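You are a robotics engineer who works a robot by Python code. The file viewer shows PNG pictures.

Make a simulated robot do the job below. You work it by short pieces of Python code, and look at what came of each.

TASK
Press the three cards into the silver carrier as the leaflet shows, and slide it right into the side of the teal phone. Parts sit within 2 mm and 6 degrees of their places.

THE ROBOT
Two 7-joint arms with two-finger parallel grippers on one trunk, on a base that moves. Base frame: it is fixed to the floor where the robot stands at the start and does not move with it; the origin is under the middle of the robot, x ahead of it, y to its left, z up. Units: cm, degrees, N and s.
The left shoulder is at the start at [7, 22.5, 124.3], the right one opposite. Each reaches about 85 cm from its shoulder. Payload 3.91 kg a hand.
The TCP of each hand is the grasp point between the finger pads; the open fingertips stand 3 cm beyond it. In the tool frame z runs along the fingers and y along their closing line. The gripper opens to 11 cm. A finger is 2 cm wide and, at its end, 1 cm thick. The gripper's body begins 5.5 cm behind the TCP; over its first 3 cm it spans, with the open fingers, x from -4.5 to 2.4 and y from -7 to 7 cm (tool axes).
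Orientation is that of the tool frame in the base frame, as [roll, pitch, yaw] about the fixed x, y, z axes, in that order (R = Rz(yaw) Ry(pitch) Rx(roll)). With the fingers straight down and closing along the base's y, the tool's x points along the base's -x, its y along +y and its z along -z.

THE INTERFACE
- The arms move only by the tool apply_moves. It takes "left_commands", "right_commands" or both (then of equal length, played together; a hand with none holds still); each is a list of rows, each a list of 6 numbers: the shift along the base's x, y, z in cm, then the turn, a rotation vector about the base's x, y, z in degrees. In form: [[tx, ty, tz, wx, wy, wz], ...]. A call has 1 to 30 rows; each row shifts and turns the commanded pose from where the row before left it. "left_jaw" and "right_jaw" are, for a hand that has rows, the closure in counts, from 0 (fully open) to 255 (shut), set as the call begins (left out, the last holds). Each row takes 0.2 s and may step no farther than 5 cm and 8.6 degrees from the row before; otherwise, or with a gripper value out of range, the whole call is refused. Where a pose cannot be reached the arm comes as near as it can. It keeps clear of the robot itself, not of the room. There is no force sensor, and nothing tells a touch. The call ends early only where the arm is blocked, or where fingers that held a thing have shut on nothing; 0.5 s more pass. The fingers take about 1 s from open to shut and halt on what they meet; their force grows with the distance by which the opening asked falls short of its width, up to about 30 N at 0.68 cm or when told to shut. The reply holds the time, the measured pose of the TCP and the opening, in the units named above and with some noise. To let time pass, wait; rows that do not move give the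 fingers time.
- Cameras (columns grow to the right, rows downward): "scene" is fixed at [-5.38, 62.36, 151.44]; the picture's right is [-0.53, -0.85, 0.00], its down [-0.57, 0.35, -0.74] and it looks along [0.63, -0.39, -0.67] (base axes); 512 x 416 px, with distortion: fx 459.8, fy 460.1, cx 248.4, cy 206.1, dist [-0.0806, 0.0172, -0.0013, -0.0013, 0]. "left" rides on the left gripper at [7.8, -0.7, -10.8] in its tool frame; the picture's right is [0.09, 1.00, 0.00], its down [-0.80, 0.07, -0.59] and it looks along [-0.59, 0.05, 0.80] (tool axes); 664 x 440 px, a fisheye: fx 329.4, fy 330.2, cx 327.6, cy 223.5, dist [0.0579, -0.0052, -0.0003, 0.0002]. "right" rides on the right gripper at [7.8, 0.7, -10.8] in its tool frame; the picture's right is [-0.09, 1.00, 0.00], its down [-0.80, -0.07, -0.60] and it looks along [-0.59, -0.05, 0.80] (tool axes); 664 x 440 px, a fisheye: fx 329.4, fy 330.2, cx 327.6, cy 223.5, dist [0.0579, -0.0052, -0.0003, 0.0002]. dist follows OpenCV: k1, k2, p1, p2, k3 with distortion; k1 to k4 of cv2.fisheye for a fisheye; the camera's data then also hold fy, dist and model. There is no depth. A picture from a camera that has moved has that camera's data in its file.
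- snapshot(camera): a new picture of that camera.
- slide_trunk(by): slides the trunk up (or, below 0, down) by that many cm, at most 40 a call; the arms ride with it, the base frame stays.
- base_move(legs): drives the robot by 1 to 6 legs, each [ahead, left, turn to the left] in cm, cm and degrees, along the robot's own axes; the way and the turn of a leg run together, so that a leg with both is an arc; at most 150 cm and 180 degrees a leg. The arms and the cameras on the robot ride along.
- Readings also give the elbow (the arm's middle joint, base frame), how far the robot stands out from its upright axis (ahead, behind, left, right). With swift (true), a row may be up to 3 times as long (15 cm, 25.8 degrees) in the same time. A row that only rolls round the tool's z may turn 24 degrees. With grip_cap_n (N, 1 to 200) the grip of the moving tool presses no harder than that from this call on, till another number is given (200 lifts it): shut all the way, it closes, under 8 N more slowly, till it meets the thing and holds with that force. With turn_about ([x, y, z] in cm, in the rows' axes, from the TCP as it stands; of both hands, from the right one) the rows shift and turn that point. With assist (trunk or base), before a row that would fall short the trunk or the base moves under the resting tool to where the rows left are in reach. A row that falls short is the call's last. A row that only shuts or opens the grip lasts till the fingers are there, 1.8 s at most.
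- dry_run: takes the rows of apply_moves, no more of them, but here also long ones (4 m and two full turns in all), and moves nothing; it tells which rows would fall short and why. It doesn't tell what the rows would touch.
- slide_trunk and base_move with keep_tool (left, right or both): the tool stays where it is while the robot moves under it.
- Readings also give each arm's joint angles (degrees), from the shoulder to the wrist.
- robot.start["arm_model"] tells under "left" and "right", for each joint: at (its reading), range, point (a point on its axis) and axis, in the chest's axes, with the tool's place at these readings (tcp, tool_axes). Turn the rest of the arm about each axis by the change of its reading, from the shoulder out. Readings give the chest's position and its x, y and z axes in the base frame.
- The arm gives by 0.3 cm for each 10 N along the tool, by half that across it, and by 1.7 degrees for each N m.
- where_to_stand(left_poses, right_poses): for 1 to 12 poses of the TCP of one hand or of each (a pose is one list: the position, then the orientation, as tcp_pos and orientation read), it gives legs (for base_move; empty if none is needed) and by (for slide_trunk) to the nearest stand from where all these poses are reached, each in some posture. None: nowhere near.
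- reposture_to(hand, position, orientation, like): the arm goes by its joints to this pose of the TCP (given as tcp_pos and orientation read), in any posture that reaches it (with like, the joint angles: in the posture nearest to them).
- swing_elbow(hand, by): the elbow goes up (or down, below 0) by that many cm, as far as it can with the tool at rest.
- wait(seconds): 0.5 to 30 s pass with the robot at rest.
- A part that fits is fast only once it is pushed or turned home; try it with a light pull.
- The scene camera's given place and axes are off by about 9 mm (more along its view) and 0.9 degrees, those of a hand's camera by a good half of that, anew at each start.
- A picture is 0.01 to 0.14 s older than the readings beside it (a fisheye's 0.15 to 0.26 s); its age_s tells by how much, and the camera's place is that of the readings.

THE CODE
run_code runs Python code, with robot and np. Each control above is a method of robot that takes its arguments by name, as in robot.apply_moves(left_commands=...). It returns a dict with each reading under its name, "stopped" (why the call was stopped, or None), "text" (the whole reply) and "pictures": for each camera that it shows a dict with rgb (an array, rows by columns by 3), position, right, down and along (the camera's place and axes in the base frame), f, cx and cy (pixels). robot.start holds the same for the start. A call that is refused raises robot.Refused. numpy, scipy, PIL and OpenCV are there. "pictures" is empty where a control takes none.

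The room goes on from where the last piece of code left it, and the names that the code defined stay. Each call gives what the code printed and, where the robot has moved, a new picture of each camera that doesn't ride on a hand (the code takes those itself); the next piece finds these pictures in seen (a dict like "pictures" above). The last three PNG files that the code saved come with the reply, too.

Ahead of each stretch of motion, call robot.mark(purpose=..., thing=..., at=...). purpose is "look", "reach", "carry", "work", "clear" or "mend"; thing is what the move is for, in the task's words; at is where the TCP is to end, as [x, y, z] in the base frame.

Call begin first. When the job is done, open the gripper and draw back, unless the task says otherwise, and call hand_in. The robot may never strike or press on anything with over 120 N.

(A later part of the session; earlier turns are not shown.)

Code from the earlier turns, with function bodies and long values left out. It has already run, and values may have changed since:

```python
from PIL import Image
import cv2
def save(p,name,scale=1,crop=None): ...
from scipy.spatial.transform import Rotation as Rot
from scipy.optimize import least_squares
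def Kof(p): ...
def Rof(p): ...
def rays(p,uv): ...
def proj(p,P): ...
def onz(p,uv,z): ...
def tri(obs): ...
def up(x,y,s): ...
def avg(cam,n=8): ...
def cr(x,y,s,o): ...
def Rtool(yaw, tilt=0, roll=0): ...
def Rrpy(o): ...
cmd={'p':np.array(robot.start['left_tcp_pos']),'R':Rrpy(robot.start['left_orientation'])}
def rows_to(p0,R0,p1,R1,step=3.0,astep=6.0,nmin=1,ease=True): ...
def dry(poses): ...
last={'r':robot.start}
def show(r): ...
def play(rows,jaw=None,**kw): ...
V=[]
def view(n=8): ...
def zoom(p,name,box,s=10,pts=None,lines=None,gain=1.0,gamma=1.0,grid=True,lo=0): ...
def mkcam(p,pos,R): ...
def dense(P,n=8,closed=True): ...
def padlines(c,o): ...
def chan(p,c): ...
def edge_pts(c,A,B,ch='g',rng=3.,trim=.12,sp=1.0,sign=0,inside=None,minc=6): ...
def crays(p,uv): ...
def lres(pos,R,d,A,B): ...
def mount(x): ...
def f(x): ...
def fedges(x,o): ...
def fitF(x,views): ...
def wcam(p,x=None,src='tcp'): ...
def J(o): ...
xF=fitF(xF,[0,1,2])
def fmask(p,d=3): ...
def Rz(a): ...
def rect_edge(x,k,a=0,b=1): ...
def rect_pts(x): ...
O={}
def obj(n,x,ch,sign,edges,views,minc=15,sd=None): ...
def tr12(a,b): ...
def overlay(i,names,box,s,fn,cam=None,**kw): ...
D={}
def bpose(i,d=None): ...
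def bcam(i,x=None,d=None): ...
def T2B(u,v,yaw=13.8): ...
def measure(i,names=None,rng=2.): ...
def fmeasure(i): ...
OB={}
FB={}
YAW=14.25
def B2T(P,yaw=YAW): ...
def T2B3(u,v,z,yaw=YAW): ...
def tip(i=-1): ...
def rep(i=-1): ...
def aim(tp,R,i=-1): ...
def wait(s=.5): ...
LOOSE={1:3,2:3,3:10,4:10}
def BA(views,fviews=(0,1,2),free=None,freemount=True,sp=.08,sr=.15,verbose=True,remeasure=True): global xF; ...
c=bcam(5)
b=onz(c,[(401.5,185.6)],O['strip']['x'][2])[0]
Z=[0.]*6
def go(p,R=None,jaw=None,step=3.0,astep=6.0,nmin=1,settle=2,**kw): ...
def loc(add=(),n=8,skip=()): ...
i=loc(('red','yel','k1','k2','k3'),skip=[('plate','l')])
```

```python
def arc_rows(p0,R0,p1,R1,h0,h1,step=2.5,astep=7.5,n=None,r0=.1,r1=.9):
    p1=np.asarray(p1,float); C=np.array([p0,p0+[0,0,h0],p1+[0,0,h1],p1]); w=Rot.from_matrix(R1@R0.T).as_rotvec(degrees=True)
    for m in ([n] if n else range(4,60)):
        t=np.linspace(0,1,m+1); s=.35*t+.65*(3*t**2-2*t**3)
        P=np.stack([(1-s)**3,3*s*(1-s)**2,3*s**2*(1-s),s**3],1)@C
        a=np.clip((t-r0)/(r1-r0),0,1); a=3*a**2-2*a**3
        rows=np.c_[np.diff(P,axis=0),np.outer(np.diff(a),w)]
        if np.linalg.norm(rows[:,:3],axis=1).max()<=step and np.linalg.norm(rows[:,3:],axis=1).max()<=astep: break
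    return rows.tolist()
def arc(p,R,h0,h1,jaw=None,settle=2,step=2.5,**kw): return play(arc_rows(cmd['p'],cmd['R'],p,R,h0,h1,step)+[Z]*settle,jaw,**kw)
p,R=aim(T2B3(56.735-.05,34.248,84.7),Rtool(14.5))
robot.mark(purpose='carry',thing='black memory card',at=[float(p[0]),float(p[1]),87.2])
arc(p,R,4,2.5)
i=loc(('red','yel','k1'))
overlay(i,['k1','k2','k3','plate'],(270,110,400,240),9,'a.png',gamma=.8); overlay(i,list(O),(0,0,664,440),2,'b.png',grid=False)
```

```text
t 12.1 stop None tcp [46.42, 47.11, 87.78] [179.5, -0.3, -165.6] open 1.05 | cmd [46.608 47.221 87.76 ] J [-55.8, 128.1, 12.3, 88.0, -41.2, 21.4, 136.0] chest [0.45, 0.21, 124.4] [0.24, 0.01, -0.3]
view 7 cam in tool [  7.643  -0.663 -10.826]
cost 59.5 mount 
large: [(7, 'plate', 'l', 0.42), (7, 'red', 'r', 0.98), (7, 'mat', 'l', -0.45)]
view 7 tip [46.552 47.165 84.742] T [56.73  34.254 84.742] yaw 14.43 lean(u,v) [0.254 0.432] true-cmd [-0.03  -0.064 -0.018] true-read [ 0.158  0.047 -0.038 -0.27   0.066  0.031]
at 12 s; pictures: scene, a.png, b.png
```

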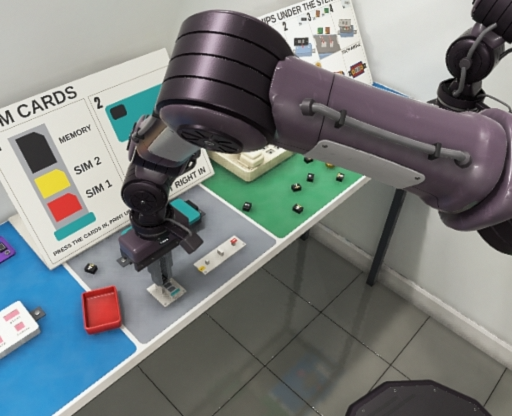

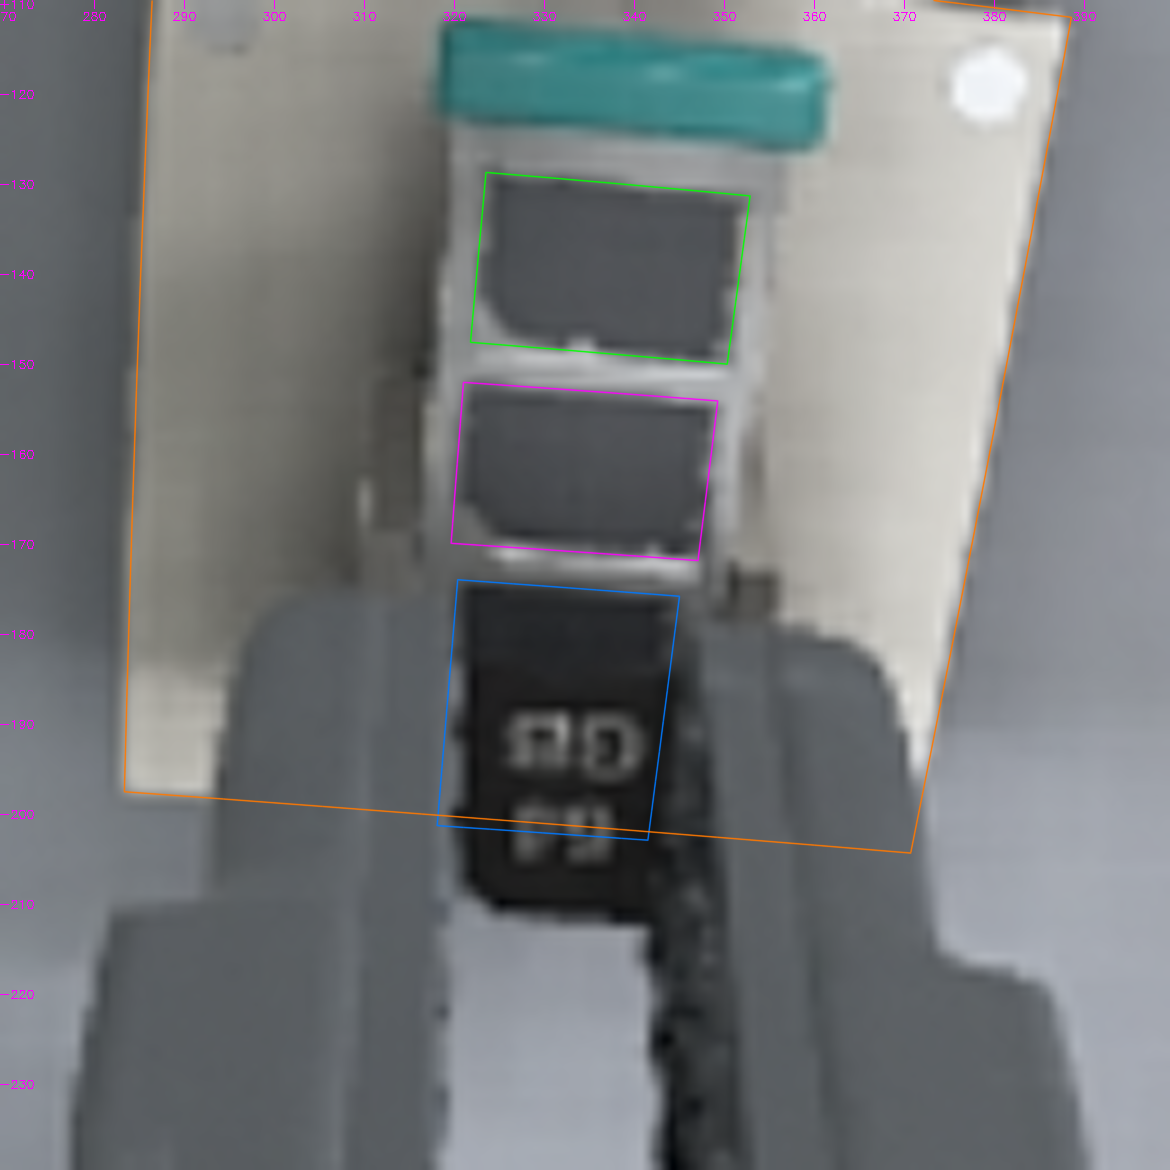

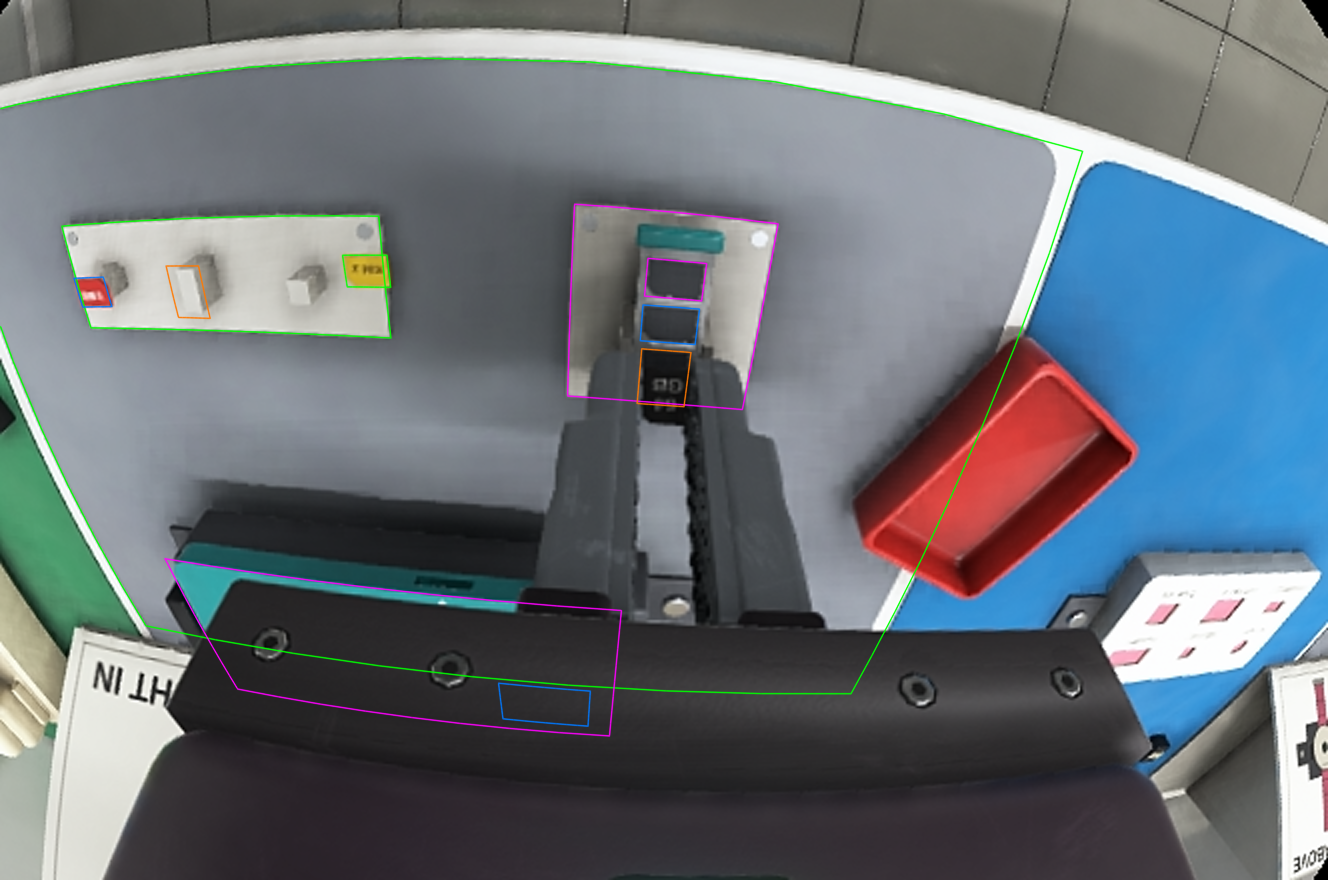

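```python
print(B2T(onz(bcam(7),[(527,100),(520,125),(510,150),(440,308)],81.6)))
m=O['mat']; t_=B2T(m['x'][:3]); vr=t_[1]-m['x'][5]/2; m['x'][:3]=T2B3(t_[0],(vr+44.05)/2,81.6); m['x'][5]=44.05-vr; m['x0']=m['x'].copy()
O['k2']['views'].append(7)
views=[0,1,2,3,5,7]
for i in views: OB[i]=[q for q in measure(i) if q[1]!='mat']+measure(i,['mat'],5)
BA(views,fviews=(0,1,2,5),verbose=False,remeasure=False);BA(views,fviews=(0,1,2,5)); rep(7)
overlay(7,list(O),(0,0,664,440),2,'b.png',grid=False)
zoom(V[7],'a.png',(305,160,360,220),18,gain=2.2); zoom(V[7],'c.png',(190,275,260,315),16,gain=1.5)
```

```text
[[51.36  44.428 81.6  ]
 [52.836 44.516 81.6  ]
 [54.418 44.443 81.6  ]
 [68.201 44.352 81.6  ]]
cost 281.7 mount [ 0.271 -0.278  0.779 -0.077 -0.267 -0.446  0.957  0.058]
view 0 [-0.028 -0.022  0.027 -0.074  0.018  0.033]
view 1 [ 0.08   0.074 -0.026 -0.012  0.002  0.157]
view 2 [-0.027  0.035 -0.032 -0.052 -0.04   0.13 ]
view 3 [-0.118  0.017  0.307  0.003  0.005 -0.066]
view 5 [-0.063 -0.009 -0.003  0.005 -0.021 -0.068]
view 7 [ 0.087  0.019 -0.021 -0.197 -0.069  0.034]
strip [48.537 34.218 81.995 14.273  3.499 10.995] T [55.466 21.218] sd [0.063 0.12 ]
plate [45.788 46.962 82.005 14.353  5.516  5.005] T [55.939 34.246] sd [0.065 0.19 ]
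red [ 49.384  30.692  83.176 194.732   0.93    1.257] T [55.419 17.591] sd [0.065 0.614]
blk [48.51  34.202 83.161 13.747  1.548  1.114] T [55.437 21.209] sd [0.067 0.507]
yel [47.036 39.053 82.104 15.823  0.904  1.26 ] T [55.202 26.273] sd [0.064 0.573]
k1 [44.036 46.511 84.084 14.619  0.904  1.278] T [54.13 34.24] sd [0.063 0.608]
k2 [45.12  46.784 84.088 15.497  0.91   1.291] T [55.248 34.238] sd [0.063 0.652]
k3 [46.506 47.137 84.087 15.017  1.522  1.162] T [56.678 34.239] sd [0.064 0.723]
mat [53.222 41.641 81.738 14.37  24.08  33.749] T [61.834 27.259] sd [0.069 0.106]
phone [58.833 42.025 85.49  14.353  7.458 14.977] T [67.367 26.25 ] sd [0.087 0.181]
bump [59.087 47.412 85.659 13.726  2.369  3.071] T [68.939 31.409] sd [0.103 1.035]
large: [(1, 'k2', 'l', 0.57), (3, 'red', 'r', -0.62), (7, 'red', 'r', 0.55)]
view 7 tip [46.489 47.14  84.759] T [56.662 34.246 84.759] yaw 14.43 lean(u,v) [0.291 0.283] true-cmd [-0.101 -0.093 -0.001] true-read [ 0.087  0.019 -0.021 -0.197 -0.069  0.034]
at 12 s; pictures: b.png, a.png, c.png
```

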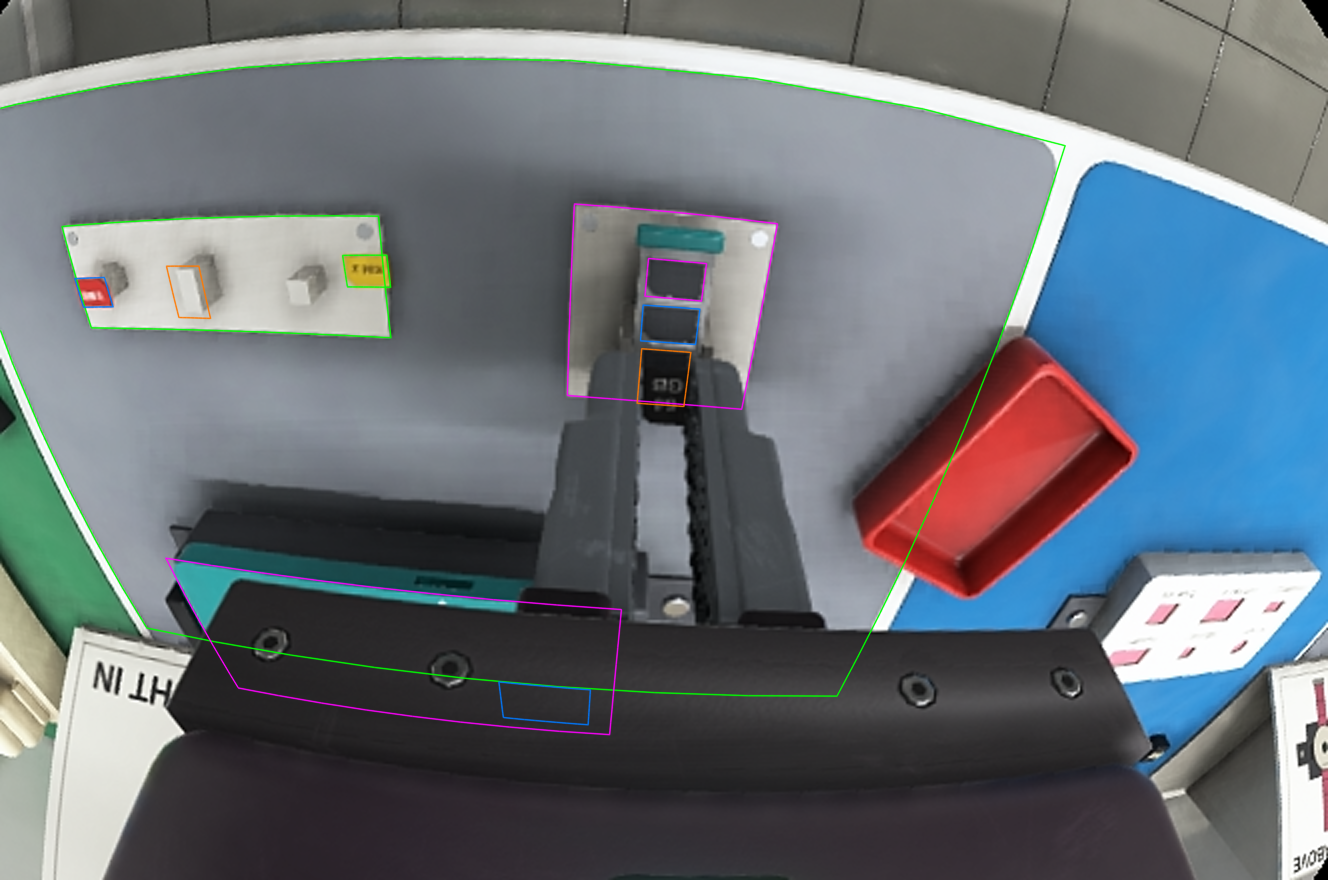

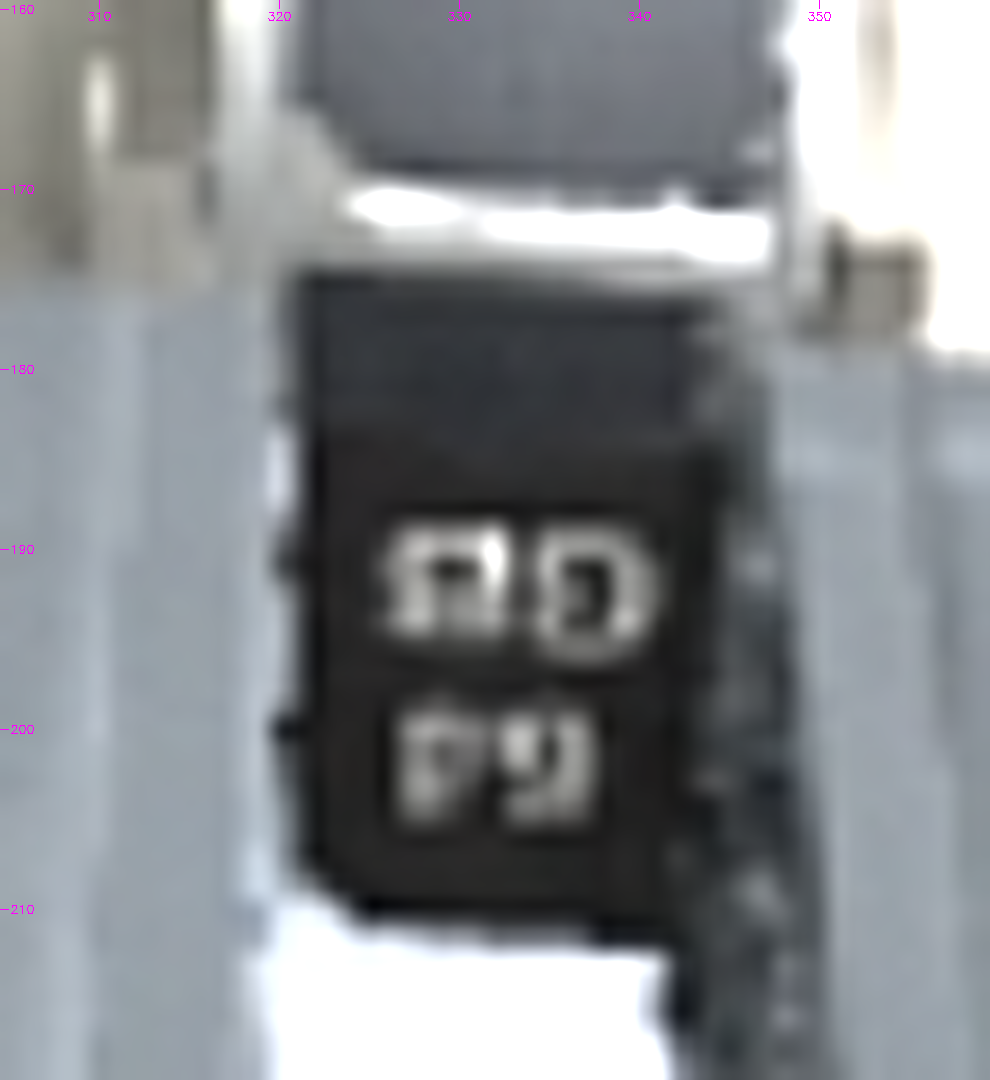

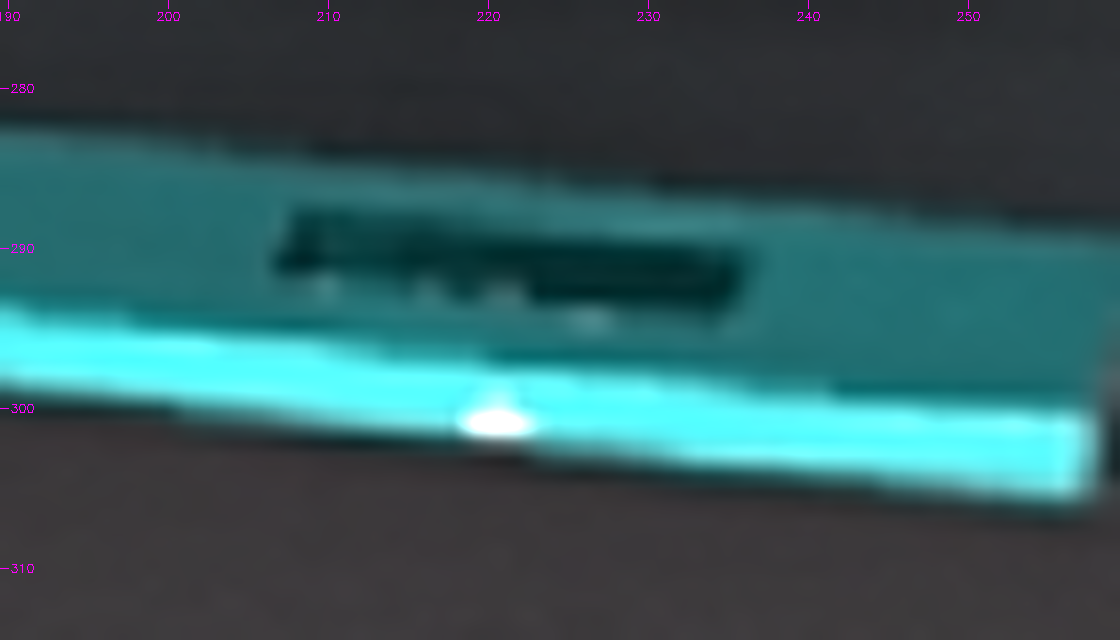

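```python
def tcam(i): return mkcam(V[i],*mount(xF))
c=tcam(7); print(onz(c,[(332.5,183.7),(330,211.3)],2.872))
e=edge_pts(c,[-.8,-.2,2.872],[-.8,.45,2.872]); print(onz(c,e,2.872).mean(0))
c=tcam(6); e=edge_pts(c,[.75,-.4,2.872],[.75,.4,2.872]); print(onz(c,e,2.872).mean(0)); e=edge_pts(c,[-.8,-.2,2.872],[-.8,.45,2.872]); print(onz(c,e,2.872).mean(0))
e=edge_pts(bcam(7),*rect_edge(O['k3']['x'],'n')); print(B2T(onz(bcam(7),e,84.087)).mean(0),56.678-1.522/2)
p,R=aim(T2B3(56.678-.035,34.24,84.16),Rtool(14.5))
robot.mark(purpose='carry',thing='black memory card',at=[float(x) for x in p])
go(p,R,nmin=3)
i=loc(('red','yel','k1','k2'))
overlay(i,['k1','k2','k3'],(290,120,380,230),10,'a.png',gamma=.7)
```

```text
[[ 0.718 -0.035  2.872]
 [-0.793  0.004  2.872]]
[-0.82   0.126  2.872]
[0.744 0.    2.872]
[-0.818  0.126  2.872]
[55.828 34.225 84.087] 55.916999999999994
t 13.2 stop None tcp [46.52, 47.07, 87.37] [180.0, 0.0, -165.5] open 1.05 | cmd [46.573 47.222 87.161] J [-56.7, 127.8, 12.6, 87.8, -40.4, 21.1, 136.0] chest [0.43, 0.23, 124.39] [0.24, 0.01, -0.3]
view 8 cam in tool [  7.888  -0.707 -10.85 ]
cost 51.4 mount 
large: [(8, 'red', 'r', 0.51), (8, 'k2', 'l', -0.48)]
view 8 tip [46.435 47.045 84.33 ] T [56.586 34.167 84.33 ] yaw 14.48 lean(u,v) [-0.095 -0.077] true-cmd [-0.143 -0.173  0.169] true-read [-0.09  -0.021 -0.04  -0.073 -0.098 -0.024]
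at 13 s; pictures: scene, a.png
```

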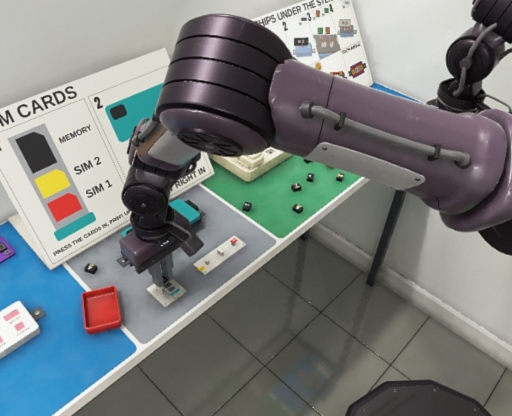

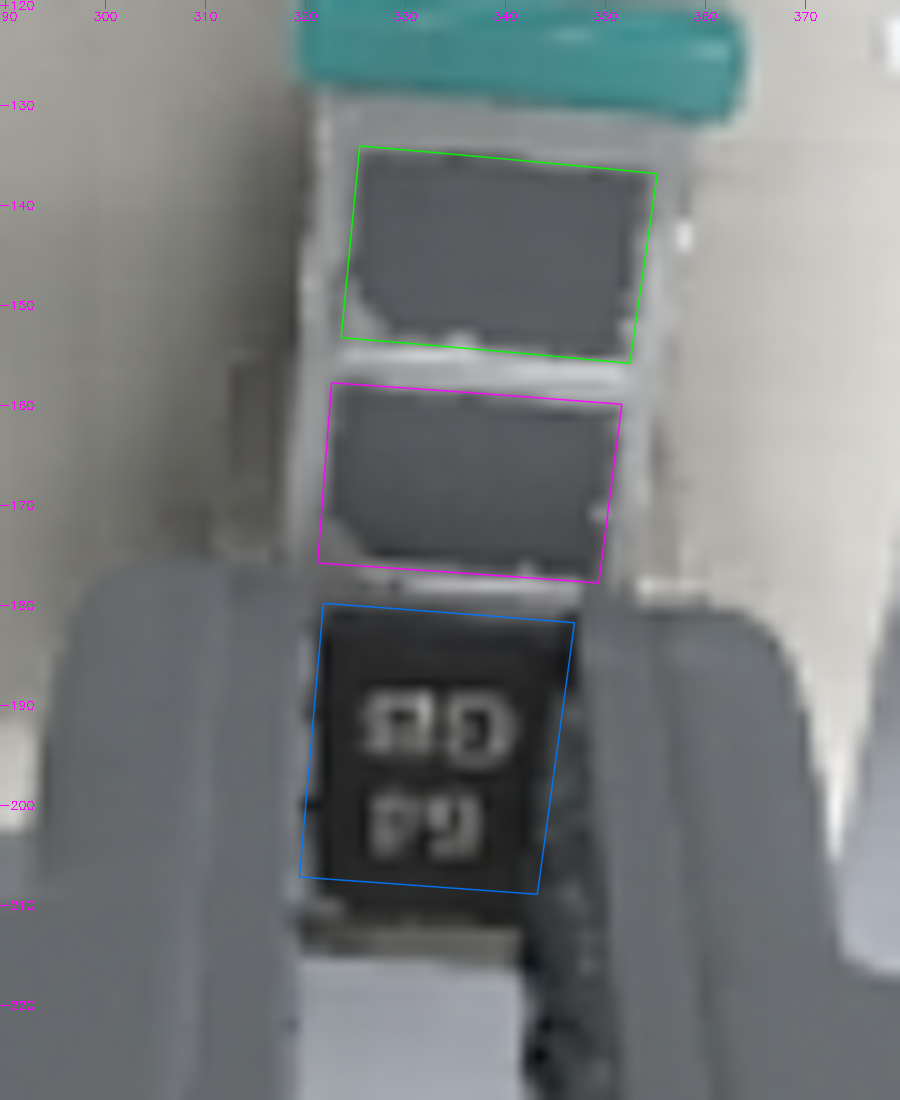

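```python
for a,b in [((332.5,148.7),(520.7,196.5)),((329.7,173.8),(508,225.2)),((357.2,175.8),(534.5,228.2)),((360.3,150.5),(547.8,200))]:
    X,e=tri([(bcam(1),np.array(a)),(bcam(2),np.array(b))]); print(B2T(X),e)
obj('wall',[*T2B3(56.75,34.24,84.15),14.35,2.35,2.2],'g',1,{'f':(.1,.9),'r':(.1,.9),'l':(.1,.9)},[1,2,3,5]); O['wall']['skip']={(1,'l')}
views=[0,1,2,3,5,7,8]
BA(views,free=['wall'],freemount=False,verbose=False);BA(views,free=['wall'],freemount=False)
overlay(5,['wall'],(505,175,605,270),12,'a.png',gamma=1.6); zoom(V[3],'b.png',(505,175,605,270),12,gamma=2.5)
s3=avg('scene'); zoom(s3,'c.png',(135,255,200,315),14)
```

```text
[55.726 33.12  84.013] [array([ 0.1, -0.3]), array([-0.1,  0.4])]
[57.945 33.115 84.066] [array([ 0.1, -0.4]), array([-0.1,  0.4])]
[57.951 35.385 84.061] [array([-0. ,  0.1]), array([ 0. , -0.1])]
[55.661 35.315 84.063] [array([ 0., -0.]), array([-0.,  0.])]
cost 291.9 mount 
view 0 [-0.028 -0.022  0.027 -0.074  0.018  0.033]
view 1 [ 0.081  0.073 -0.026 -0.01   0.002  0.157]
view 2 [-0.028  0.034 -0.033 -0.044 -0.051  0.128]
view 3 [-0.117  0.017  0.307 -0.003  0.017 -0.064]
view 5 [-0.063 -0.009 -0.003  0.005 -0.024 -0.068]
view 7 [ 0.087  0.019 -0.021 -0.197 -0.069  0.034]
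view 8 [-0.09  -0.021 -0.04  -0.073 -0.098 -0.024]
wall [46.584 47.168 84.049 14.608  2.351  2.23 ] T [56.762 34.25 ] sd [0.016 0.424]
large: [(1, 'k2', 'l', 0.57), (3, 'red', 'r', -0.62), (7, 'red', 'r', 0.55), (8, 'red', 'r', 0.51), (8, 'k2', 'l', -0.48)]
at 13 s; pictures: a.png, b.png, c.png
```

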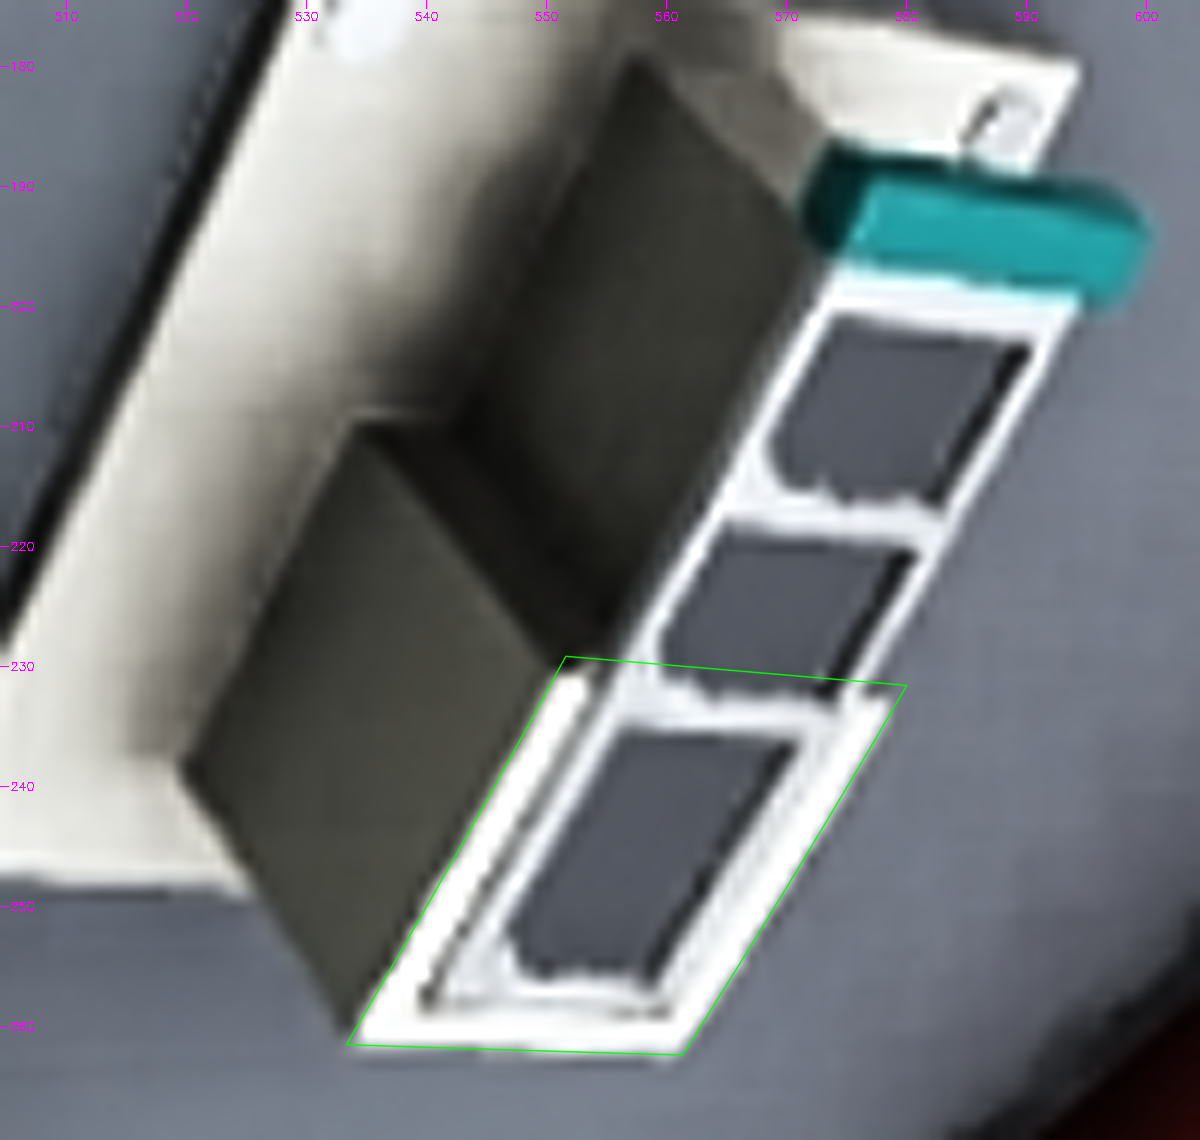

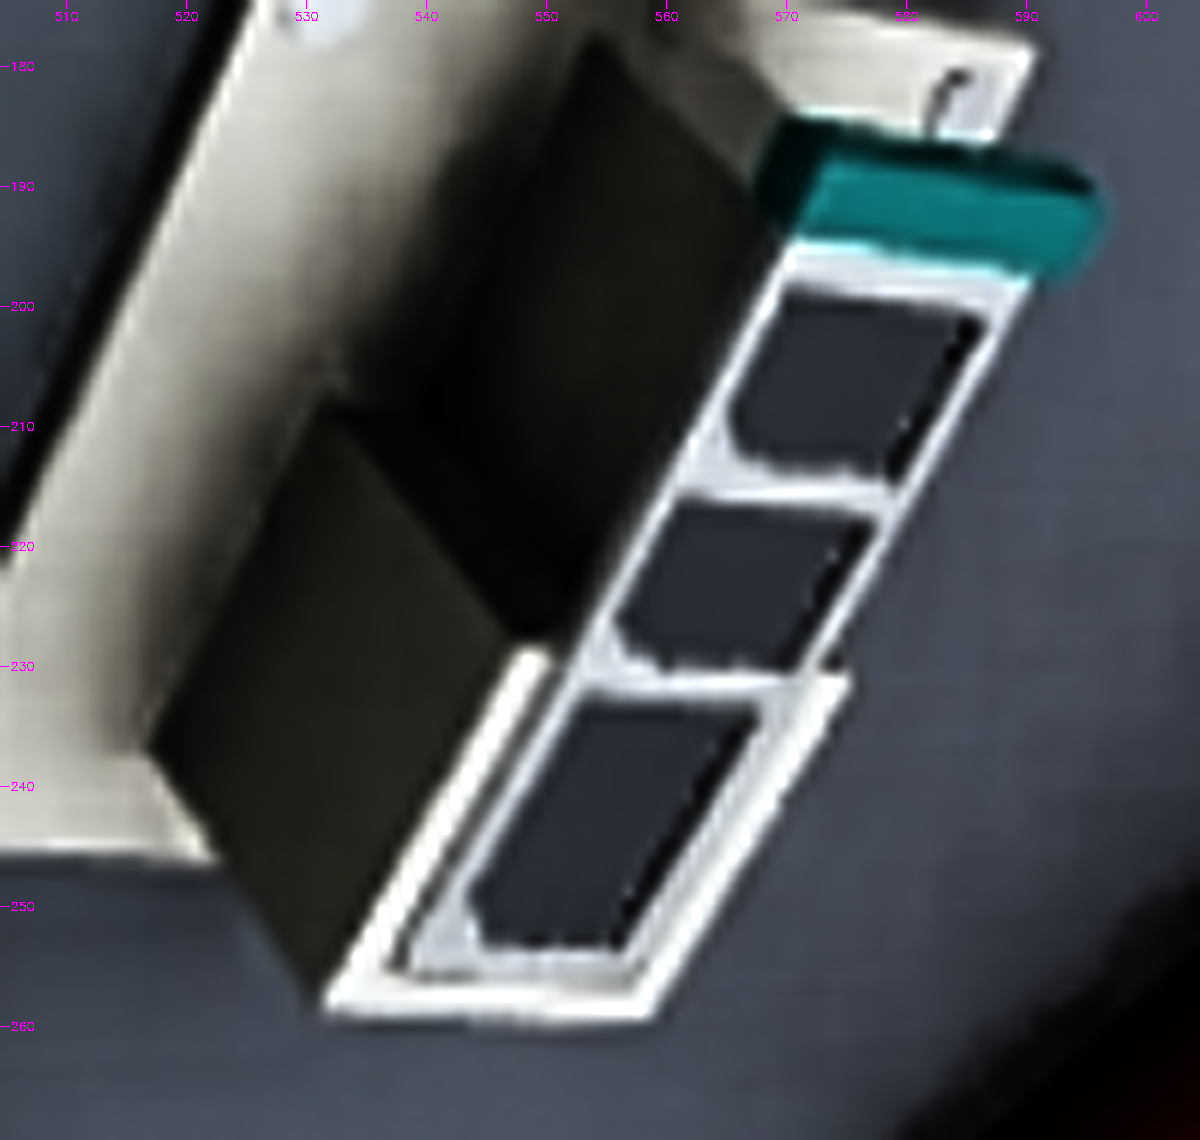

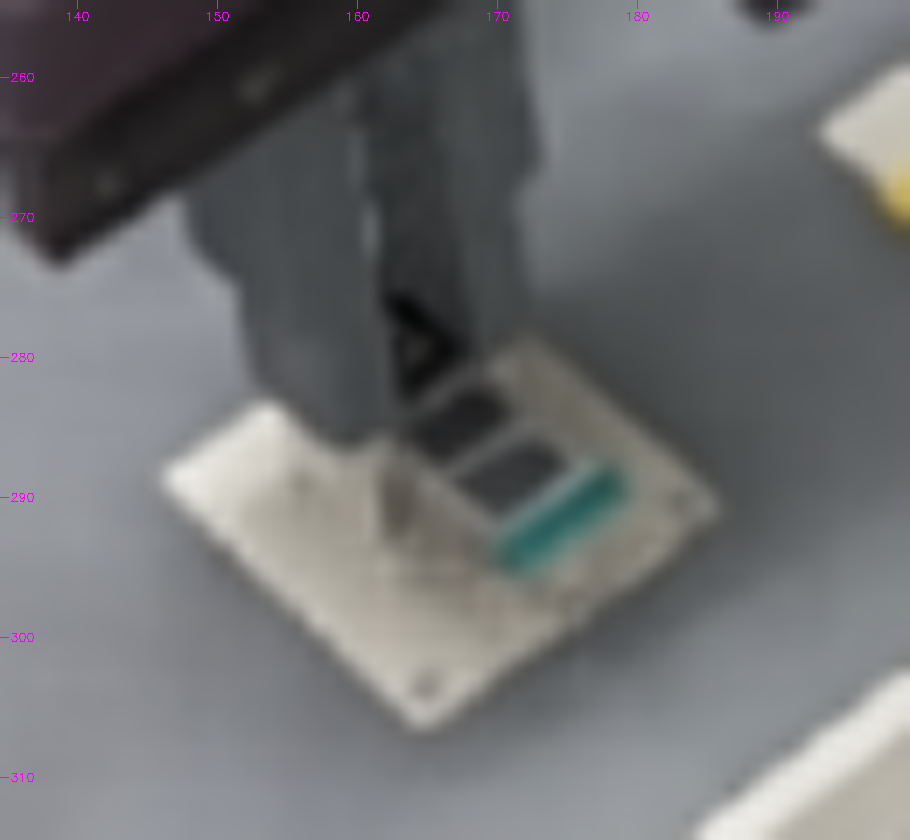

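```python
def nudge(du,dv,dz,n=2,settle=2,**kw):
    d=T2B3(du,dv,dz)/n; return play([[*map(float,d),0,0,0]]*n+[Z]*settle,**kw)
nudge(.05,.07,-.12)
i=loc(('red','yel','k1','k2'))
overlay(i,['k1','k2','k3'],(290,120,380,230),10,'a.png',gamma=.7)
```

```text
t 14.1 stop None tcp [46.55, 47.1, 87.37] [-179.9, -0.1, -165.5] open 1.05 | cmd [46.604 47.302 87.041] J [-57.0, 127.9, 12.7, 87.3, -40.3, 21.5, 135.8] chest [0.3, 0.15, 124.31] [0.24, 0.01, -0.3]
view 9 cam in tool [  7.737  -0.667 -10.795]
cost 73.1 mount 
large: [(9, 'plate', 'n', -0.86), (9, 'plate', 'l', 0.4), (9, 'red', 'r', 0.64), (9, 'k2', 'l', -0.57), (9, 'k2', 'f', 0.45), (9, 'k2', 'r', -0.43)]
view 9 tip [46.446 47.057 84.33 ] T [56.6   34.176 84.33 ] yaw 14.58 lean(u,v) [-0.123 -0.249] true-cmd [-0.172 -0.243  0.288] true-read [-0.118 -0.04  -0.04   0.064 -0.343  0.077]
at 14 s; pictures: scene, a.png
```

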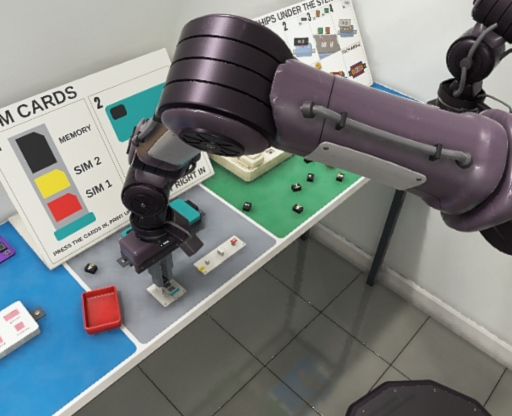

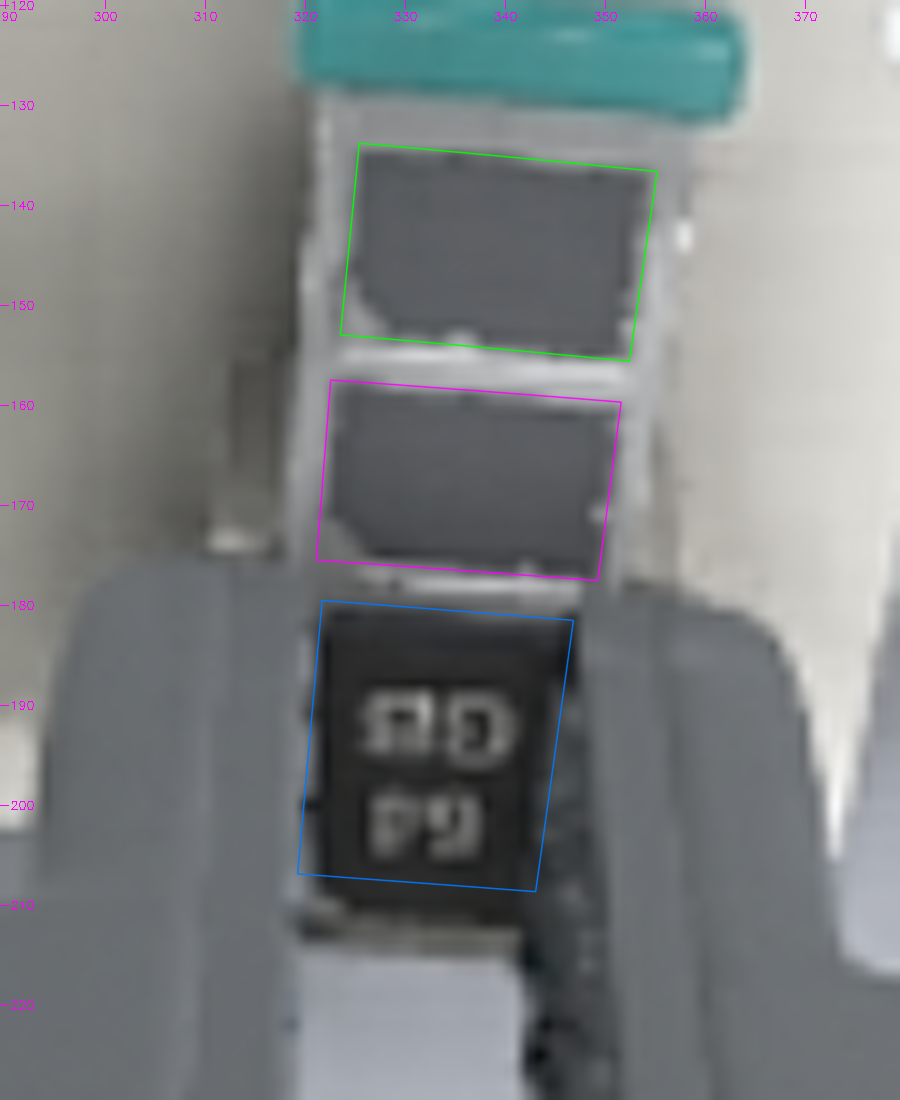

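```python
def shifted(x,s,c0):
    y=x.copy(); y[:3]=c0+Rz(s[2])@(x[:3]-c0)+T2B3(s[0],s[1],0); y[3]+=s[2]; return y
def gfit(i,names,apply=False,edges=None):
    """planar shift (du,dv,dyaw) of a group of parts as seen in view i"""
    X0={n:O[n]['x'].copy() for n in names}; c0=np.mean([X0[n][:3] for n in names],0); s=np.zeros(3); c=bcam(i); vs={n:O[n]['views'] for n in names}
    for n in names: O[n]['views']=None
    for rng in(3.,2.,1.5):
        ob=[q for q in measure(i,names,rng) if edges is None or q[2] in edges]
        f=lambda s:np.r_[np.concatenate([lres(c['position'],Rof(c),d,*rect_edge(shifted(X0[n],s,c0),k)) for _,n,k,d in ob]),s/[5,5,50]]
        s=least_squares(f,s,loss='soft_l1',f_scale=.4).x
        for n in names: O[n]['x']=shifted(X0[n],s,c0)
    out={n:O[n]['x'].copy() for n in names}
    for n in names:
        O[n]['views']=vs[n]
        if not apply: O[n]['x']=X0[n]
    print('view',i,names,'shift',s,'rms %.2f'%f(s).std(),'n',len(f(s))); return s,out
for i in(7,8,9): gfit(i,['k1','k2'])
nudge(0,0,.33)
i=loc(('red','yel')); gfit(i,['k1','k2'])
overlay(i,['k1','k2','k3'],(290,120,380,230),10,'a.png',gamma=.7)
```

```text
view 7 ['k1', 'k2'] shift [-0.001  0.001  0.158] rms 0.36 n 116
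view 8 ['k1', 'k2'] shift [0.002 0.006 0.827] rms 0.34 n 111
view 9 ['k1', 'k2'] shift [0.013 0.01  0.957] rms 0.34 n 110
t 15.0 stop None tcp [46.55, 47.25, 87.35] [180.0, -0.1, -165.5] open 1.05 | cmd [46.604 47.302 87.371] J [-56.5, 127.7, 12.5, 87.7, -40.5, 21.3, 135.8] chest [0.51, 0.29, 124.23] [0.24, 0.01, -0.3]
view 10 cam in tool [  7.818  -0.72  -10.896]
cost 34.6 mount 
large: [(10, 'red', 'l', -0.41), (10, 'red', 'r', 0.65)]
view 10 tip [46.511 47.118 84.338] T [56.678 34.22  84.338] yaw 14.42 lean(u,v) [-0.224  0.043] true-cmd [-0.094 -0.172 -0.034] true-read [-0.04  -0.12  -0.012 -0.203 -0.11  -0.078]
view 10 ['k1', 'k2'] shift [0.046 0.049 1.155] rms 0.35 n 113
at 15 s; pictures: scene, a.png
```

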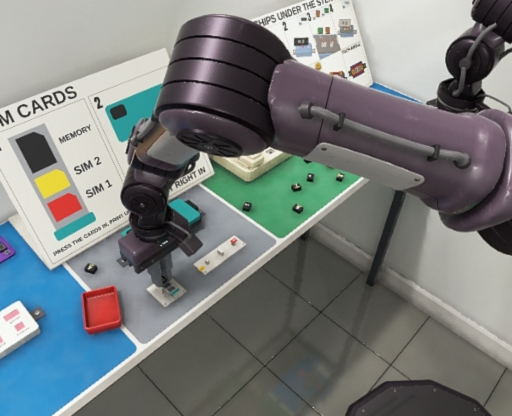

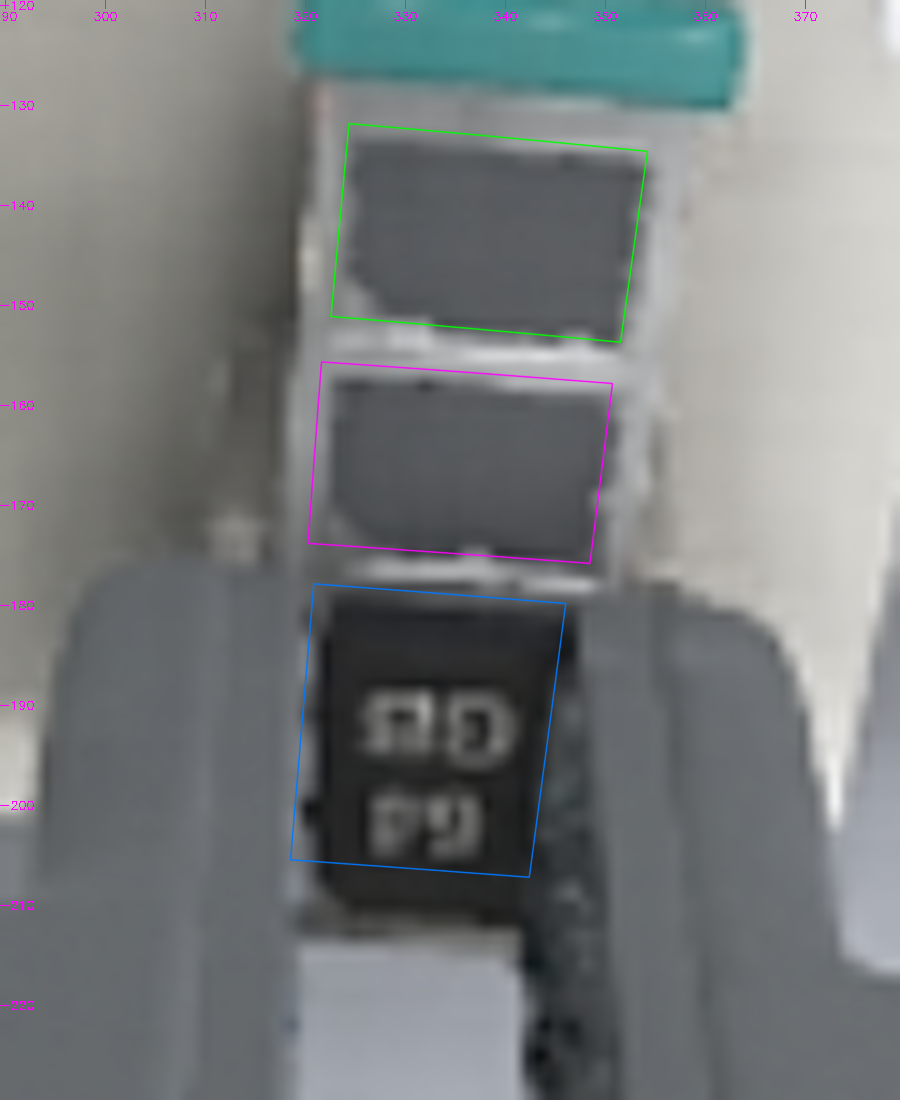

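```python
def ortho(i,u0,u1,v0,v1,z,s=150,gamma=.7,gain=1.,cam=None,marks=(),grid=True):
    c=cam or bcam(i); us=np.arange(u1,u0,-1/s); vs=np.arange(v1,v0,-1/s); U,W=np.meshgrid(us,vs,indexing='ij')
    P=np.stack([U,W,np.full_like(U,z)],-1).reshape(-1,3)@Rz(YAW).T; q=proj(c,P).reshape(*U.shape,2).astype(np.float32)
    a=cv2.remap(np.asarray(c['rgb'],np.float32),q[...,0],q[...,1],cv2.INTER_CUBIC); a=(255*np.clip(a*gain/255,0,1)**gamma).astype(np.uint8).copy()
    if grid:
        for u in np.arange(np.ceil(u0*10),u1*10):
            y=int(round((u1-u/10)*s)); cv2.line(a,(0,y),(12 if u%5==0 else 5,y),(255,0,255),1)
            if u%5==0: cv2.putText(a,'%.1f'%(u/10),(13,y+4),0,.35,(255,0,255),1)
        for v in np.arange(np.ceil(v0*10),v1*10):
            x=int(round((v1-v/10)*s)); cv2.line(a,(x,0),(x,12 if v%5==0 else 5),(255,0,255),1)
            if v%5==0: cv2.putText(a,'%.1f'%(v/10),(x-12,23),0,.35,(255,0,255),1)
    for j,m in enumerate(marks):
        m=B2T(m); pts=np.c_[(v1-m[:,1])*s,(u1-m[:,0])*s]; cv2.polylines(a,[np.round(pts*16).astype(np.int32)],True,[(0,255,0),(255,80,80),(80,160,255)][j%3],1,cv2.LINE_AA,4)
    return a
def hs(name,*a): Image.fromarray(np.hstack(a)).save(name)
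mk=[rect_pts(O[k]['x']) for k in('k1','k2','k3')]
hs('a.png',*[ortho(i,53,58.2,33,35.5,84.09,s=160,marks=mk) for i in(1,7,8,10)])
for i in(7,8,10):
    c=bcam(i)
    for n in('k1','k2'):
        o=[]
        for k in'rl':
            A,B=rect_edge(O[n]['x'],k,.1,.6); e=edge_pts(c,A,B,'g',2.5,0,1,-1,O[n]['x'][:3],8); o.append(B2T(onz(c,e,84.09))[:,1].mean())
        print(i,n,np.round(o,3),np.mean(o).round(3))
```

```text
7 k1 [33.609 34.858] 34.234
7 k2 [33.588 34.877] 34.233
8 k1 [33.597 34.861] 34.229
8 k2 [33.602 34.89 ] 34.246
10 k1 [33.617 34.922] 34.269
10 k2 [33.649 34.933] 34.291
at 15 s; pictures: a.png
```

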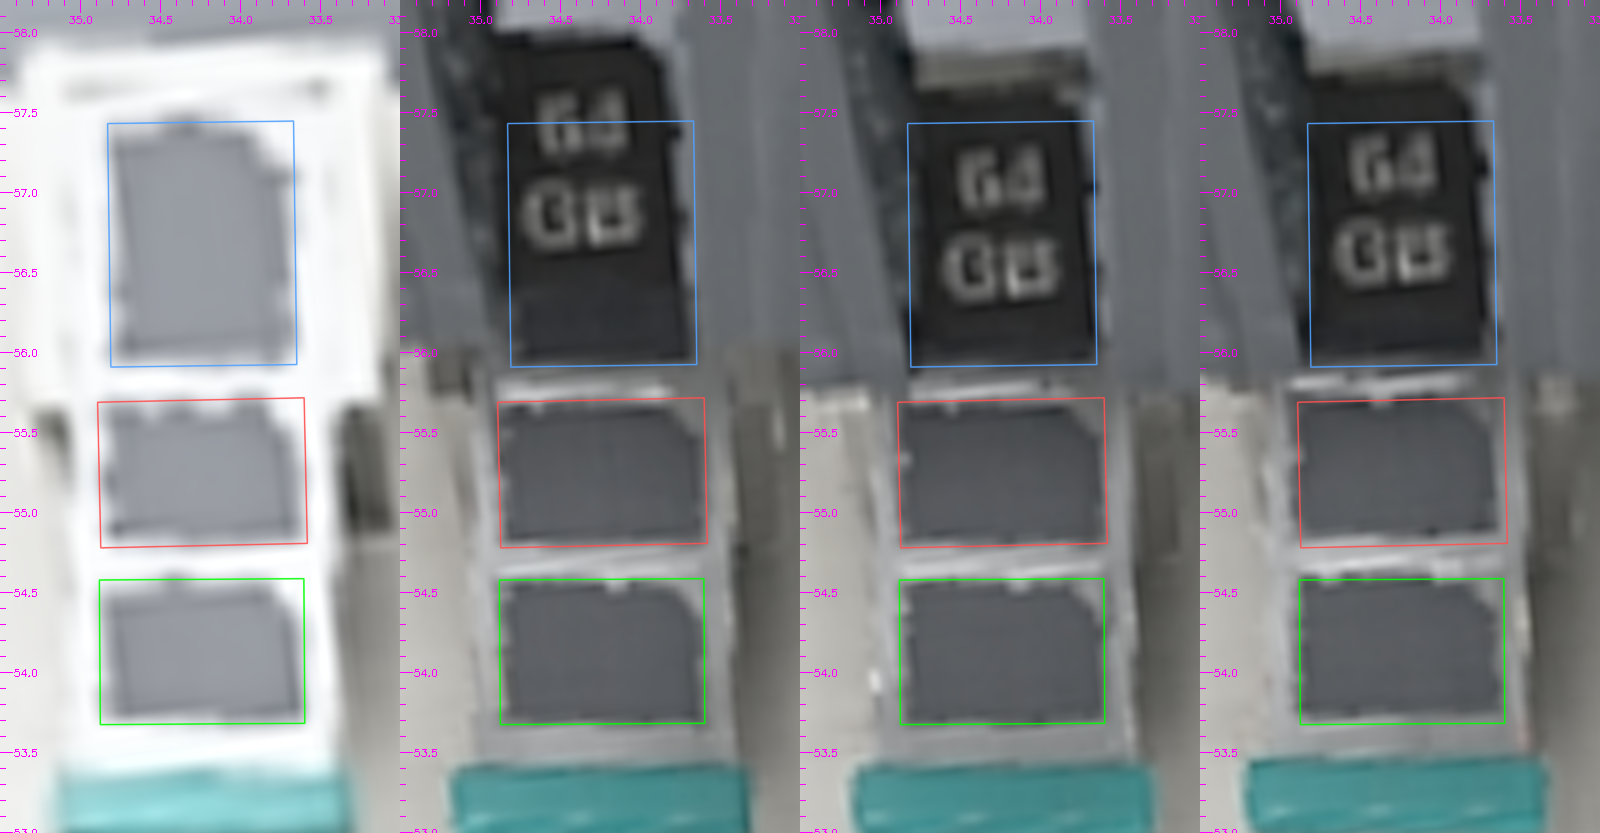

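```python
d=T2B3(0,.075,0)
play([[0,0,.09,0,0,0],[d[0]/2,d[1]/2,0,0,0,.3],[d[0]/2,d[1]/2,0,0,0,.3],Z,Z])
i=loc(('red','yel')); gfit(i,['k1','k2'])
hs('a.png',*[ortho(i,53,58.2,33,35.5,84.09,s=160,marks=mk) for i in(10,i)])
```

```text
t 16.1 stop None tcp [46.49, 47.11, 87.53] [-179.8, 0.0, -165.1] open 1.05 | cmd [46.585 47.375 87.461] J [-56.2, 127.6, 12.6, 87.8, -40.8, 21.3, 136.1] chest [0.51, 0.28, 124.24] [0.24, 0.01, -0.3]
view 11 cam in tool [  7.726  -0.683 -10.808]
cost 29.3 mount 
large: [(11, 'red', 'r', 0.46)]
view 11 tip [46.446 47.196 84.531] T [56.635 34.311 84.531] yaw 14.96 lean(u,v) [-0.153 -0.011] true-cmd [-0.142 -0.171  0.07 ] true-read [-0.046  0.094  0.001  0.047  0.004  0.062]
view 11 ['k1', 'k2'] shift [0.046 0.046 0.325] rms 0.37 n 114
at 16 s; pictures: scene, a.png
```

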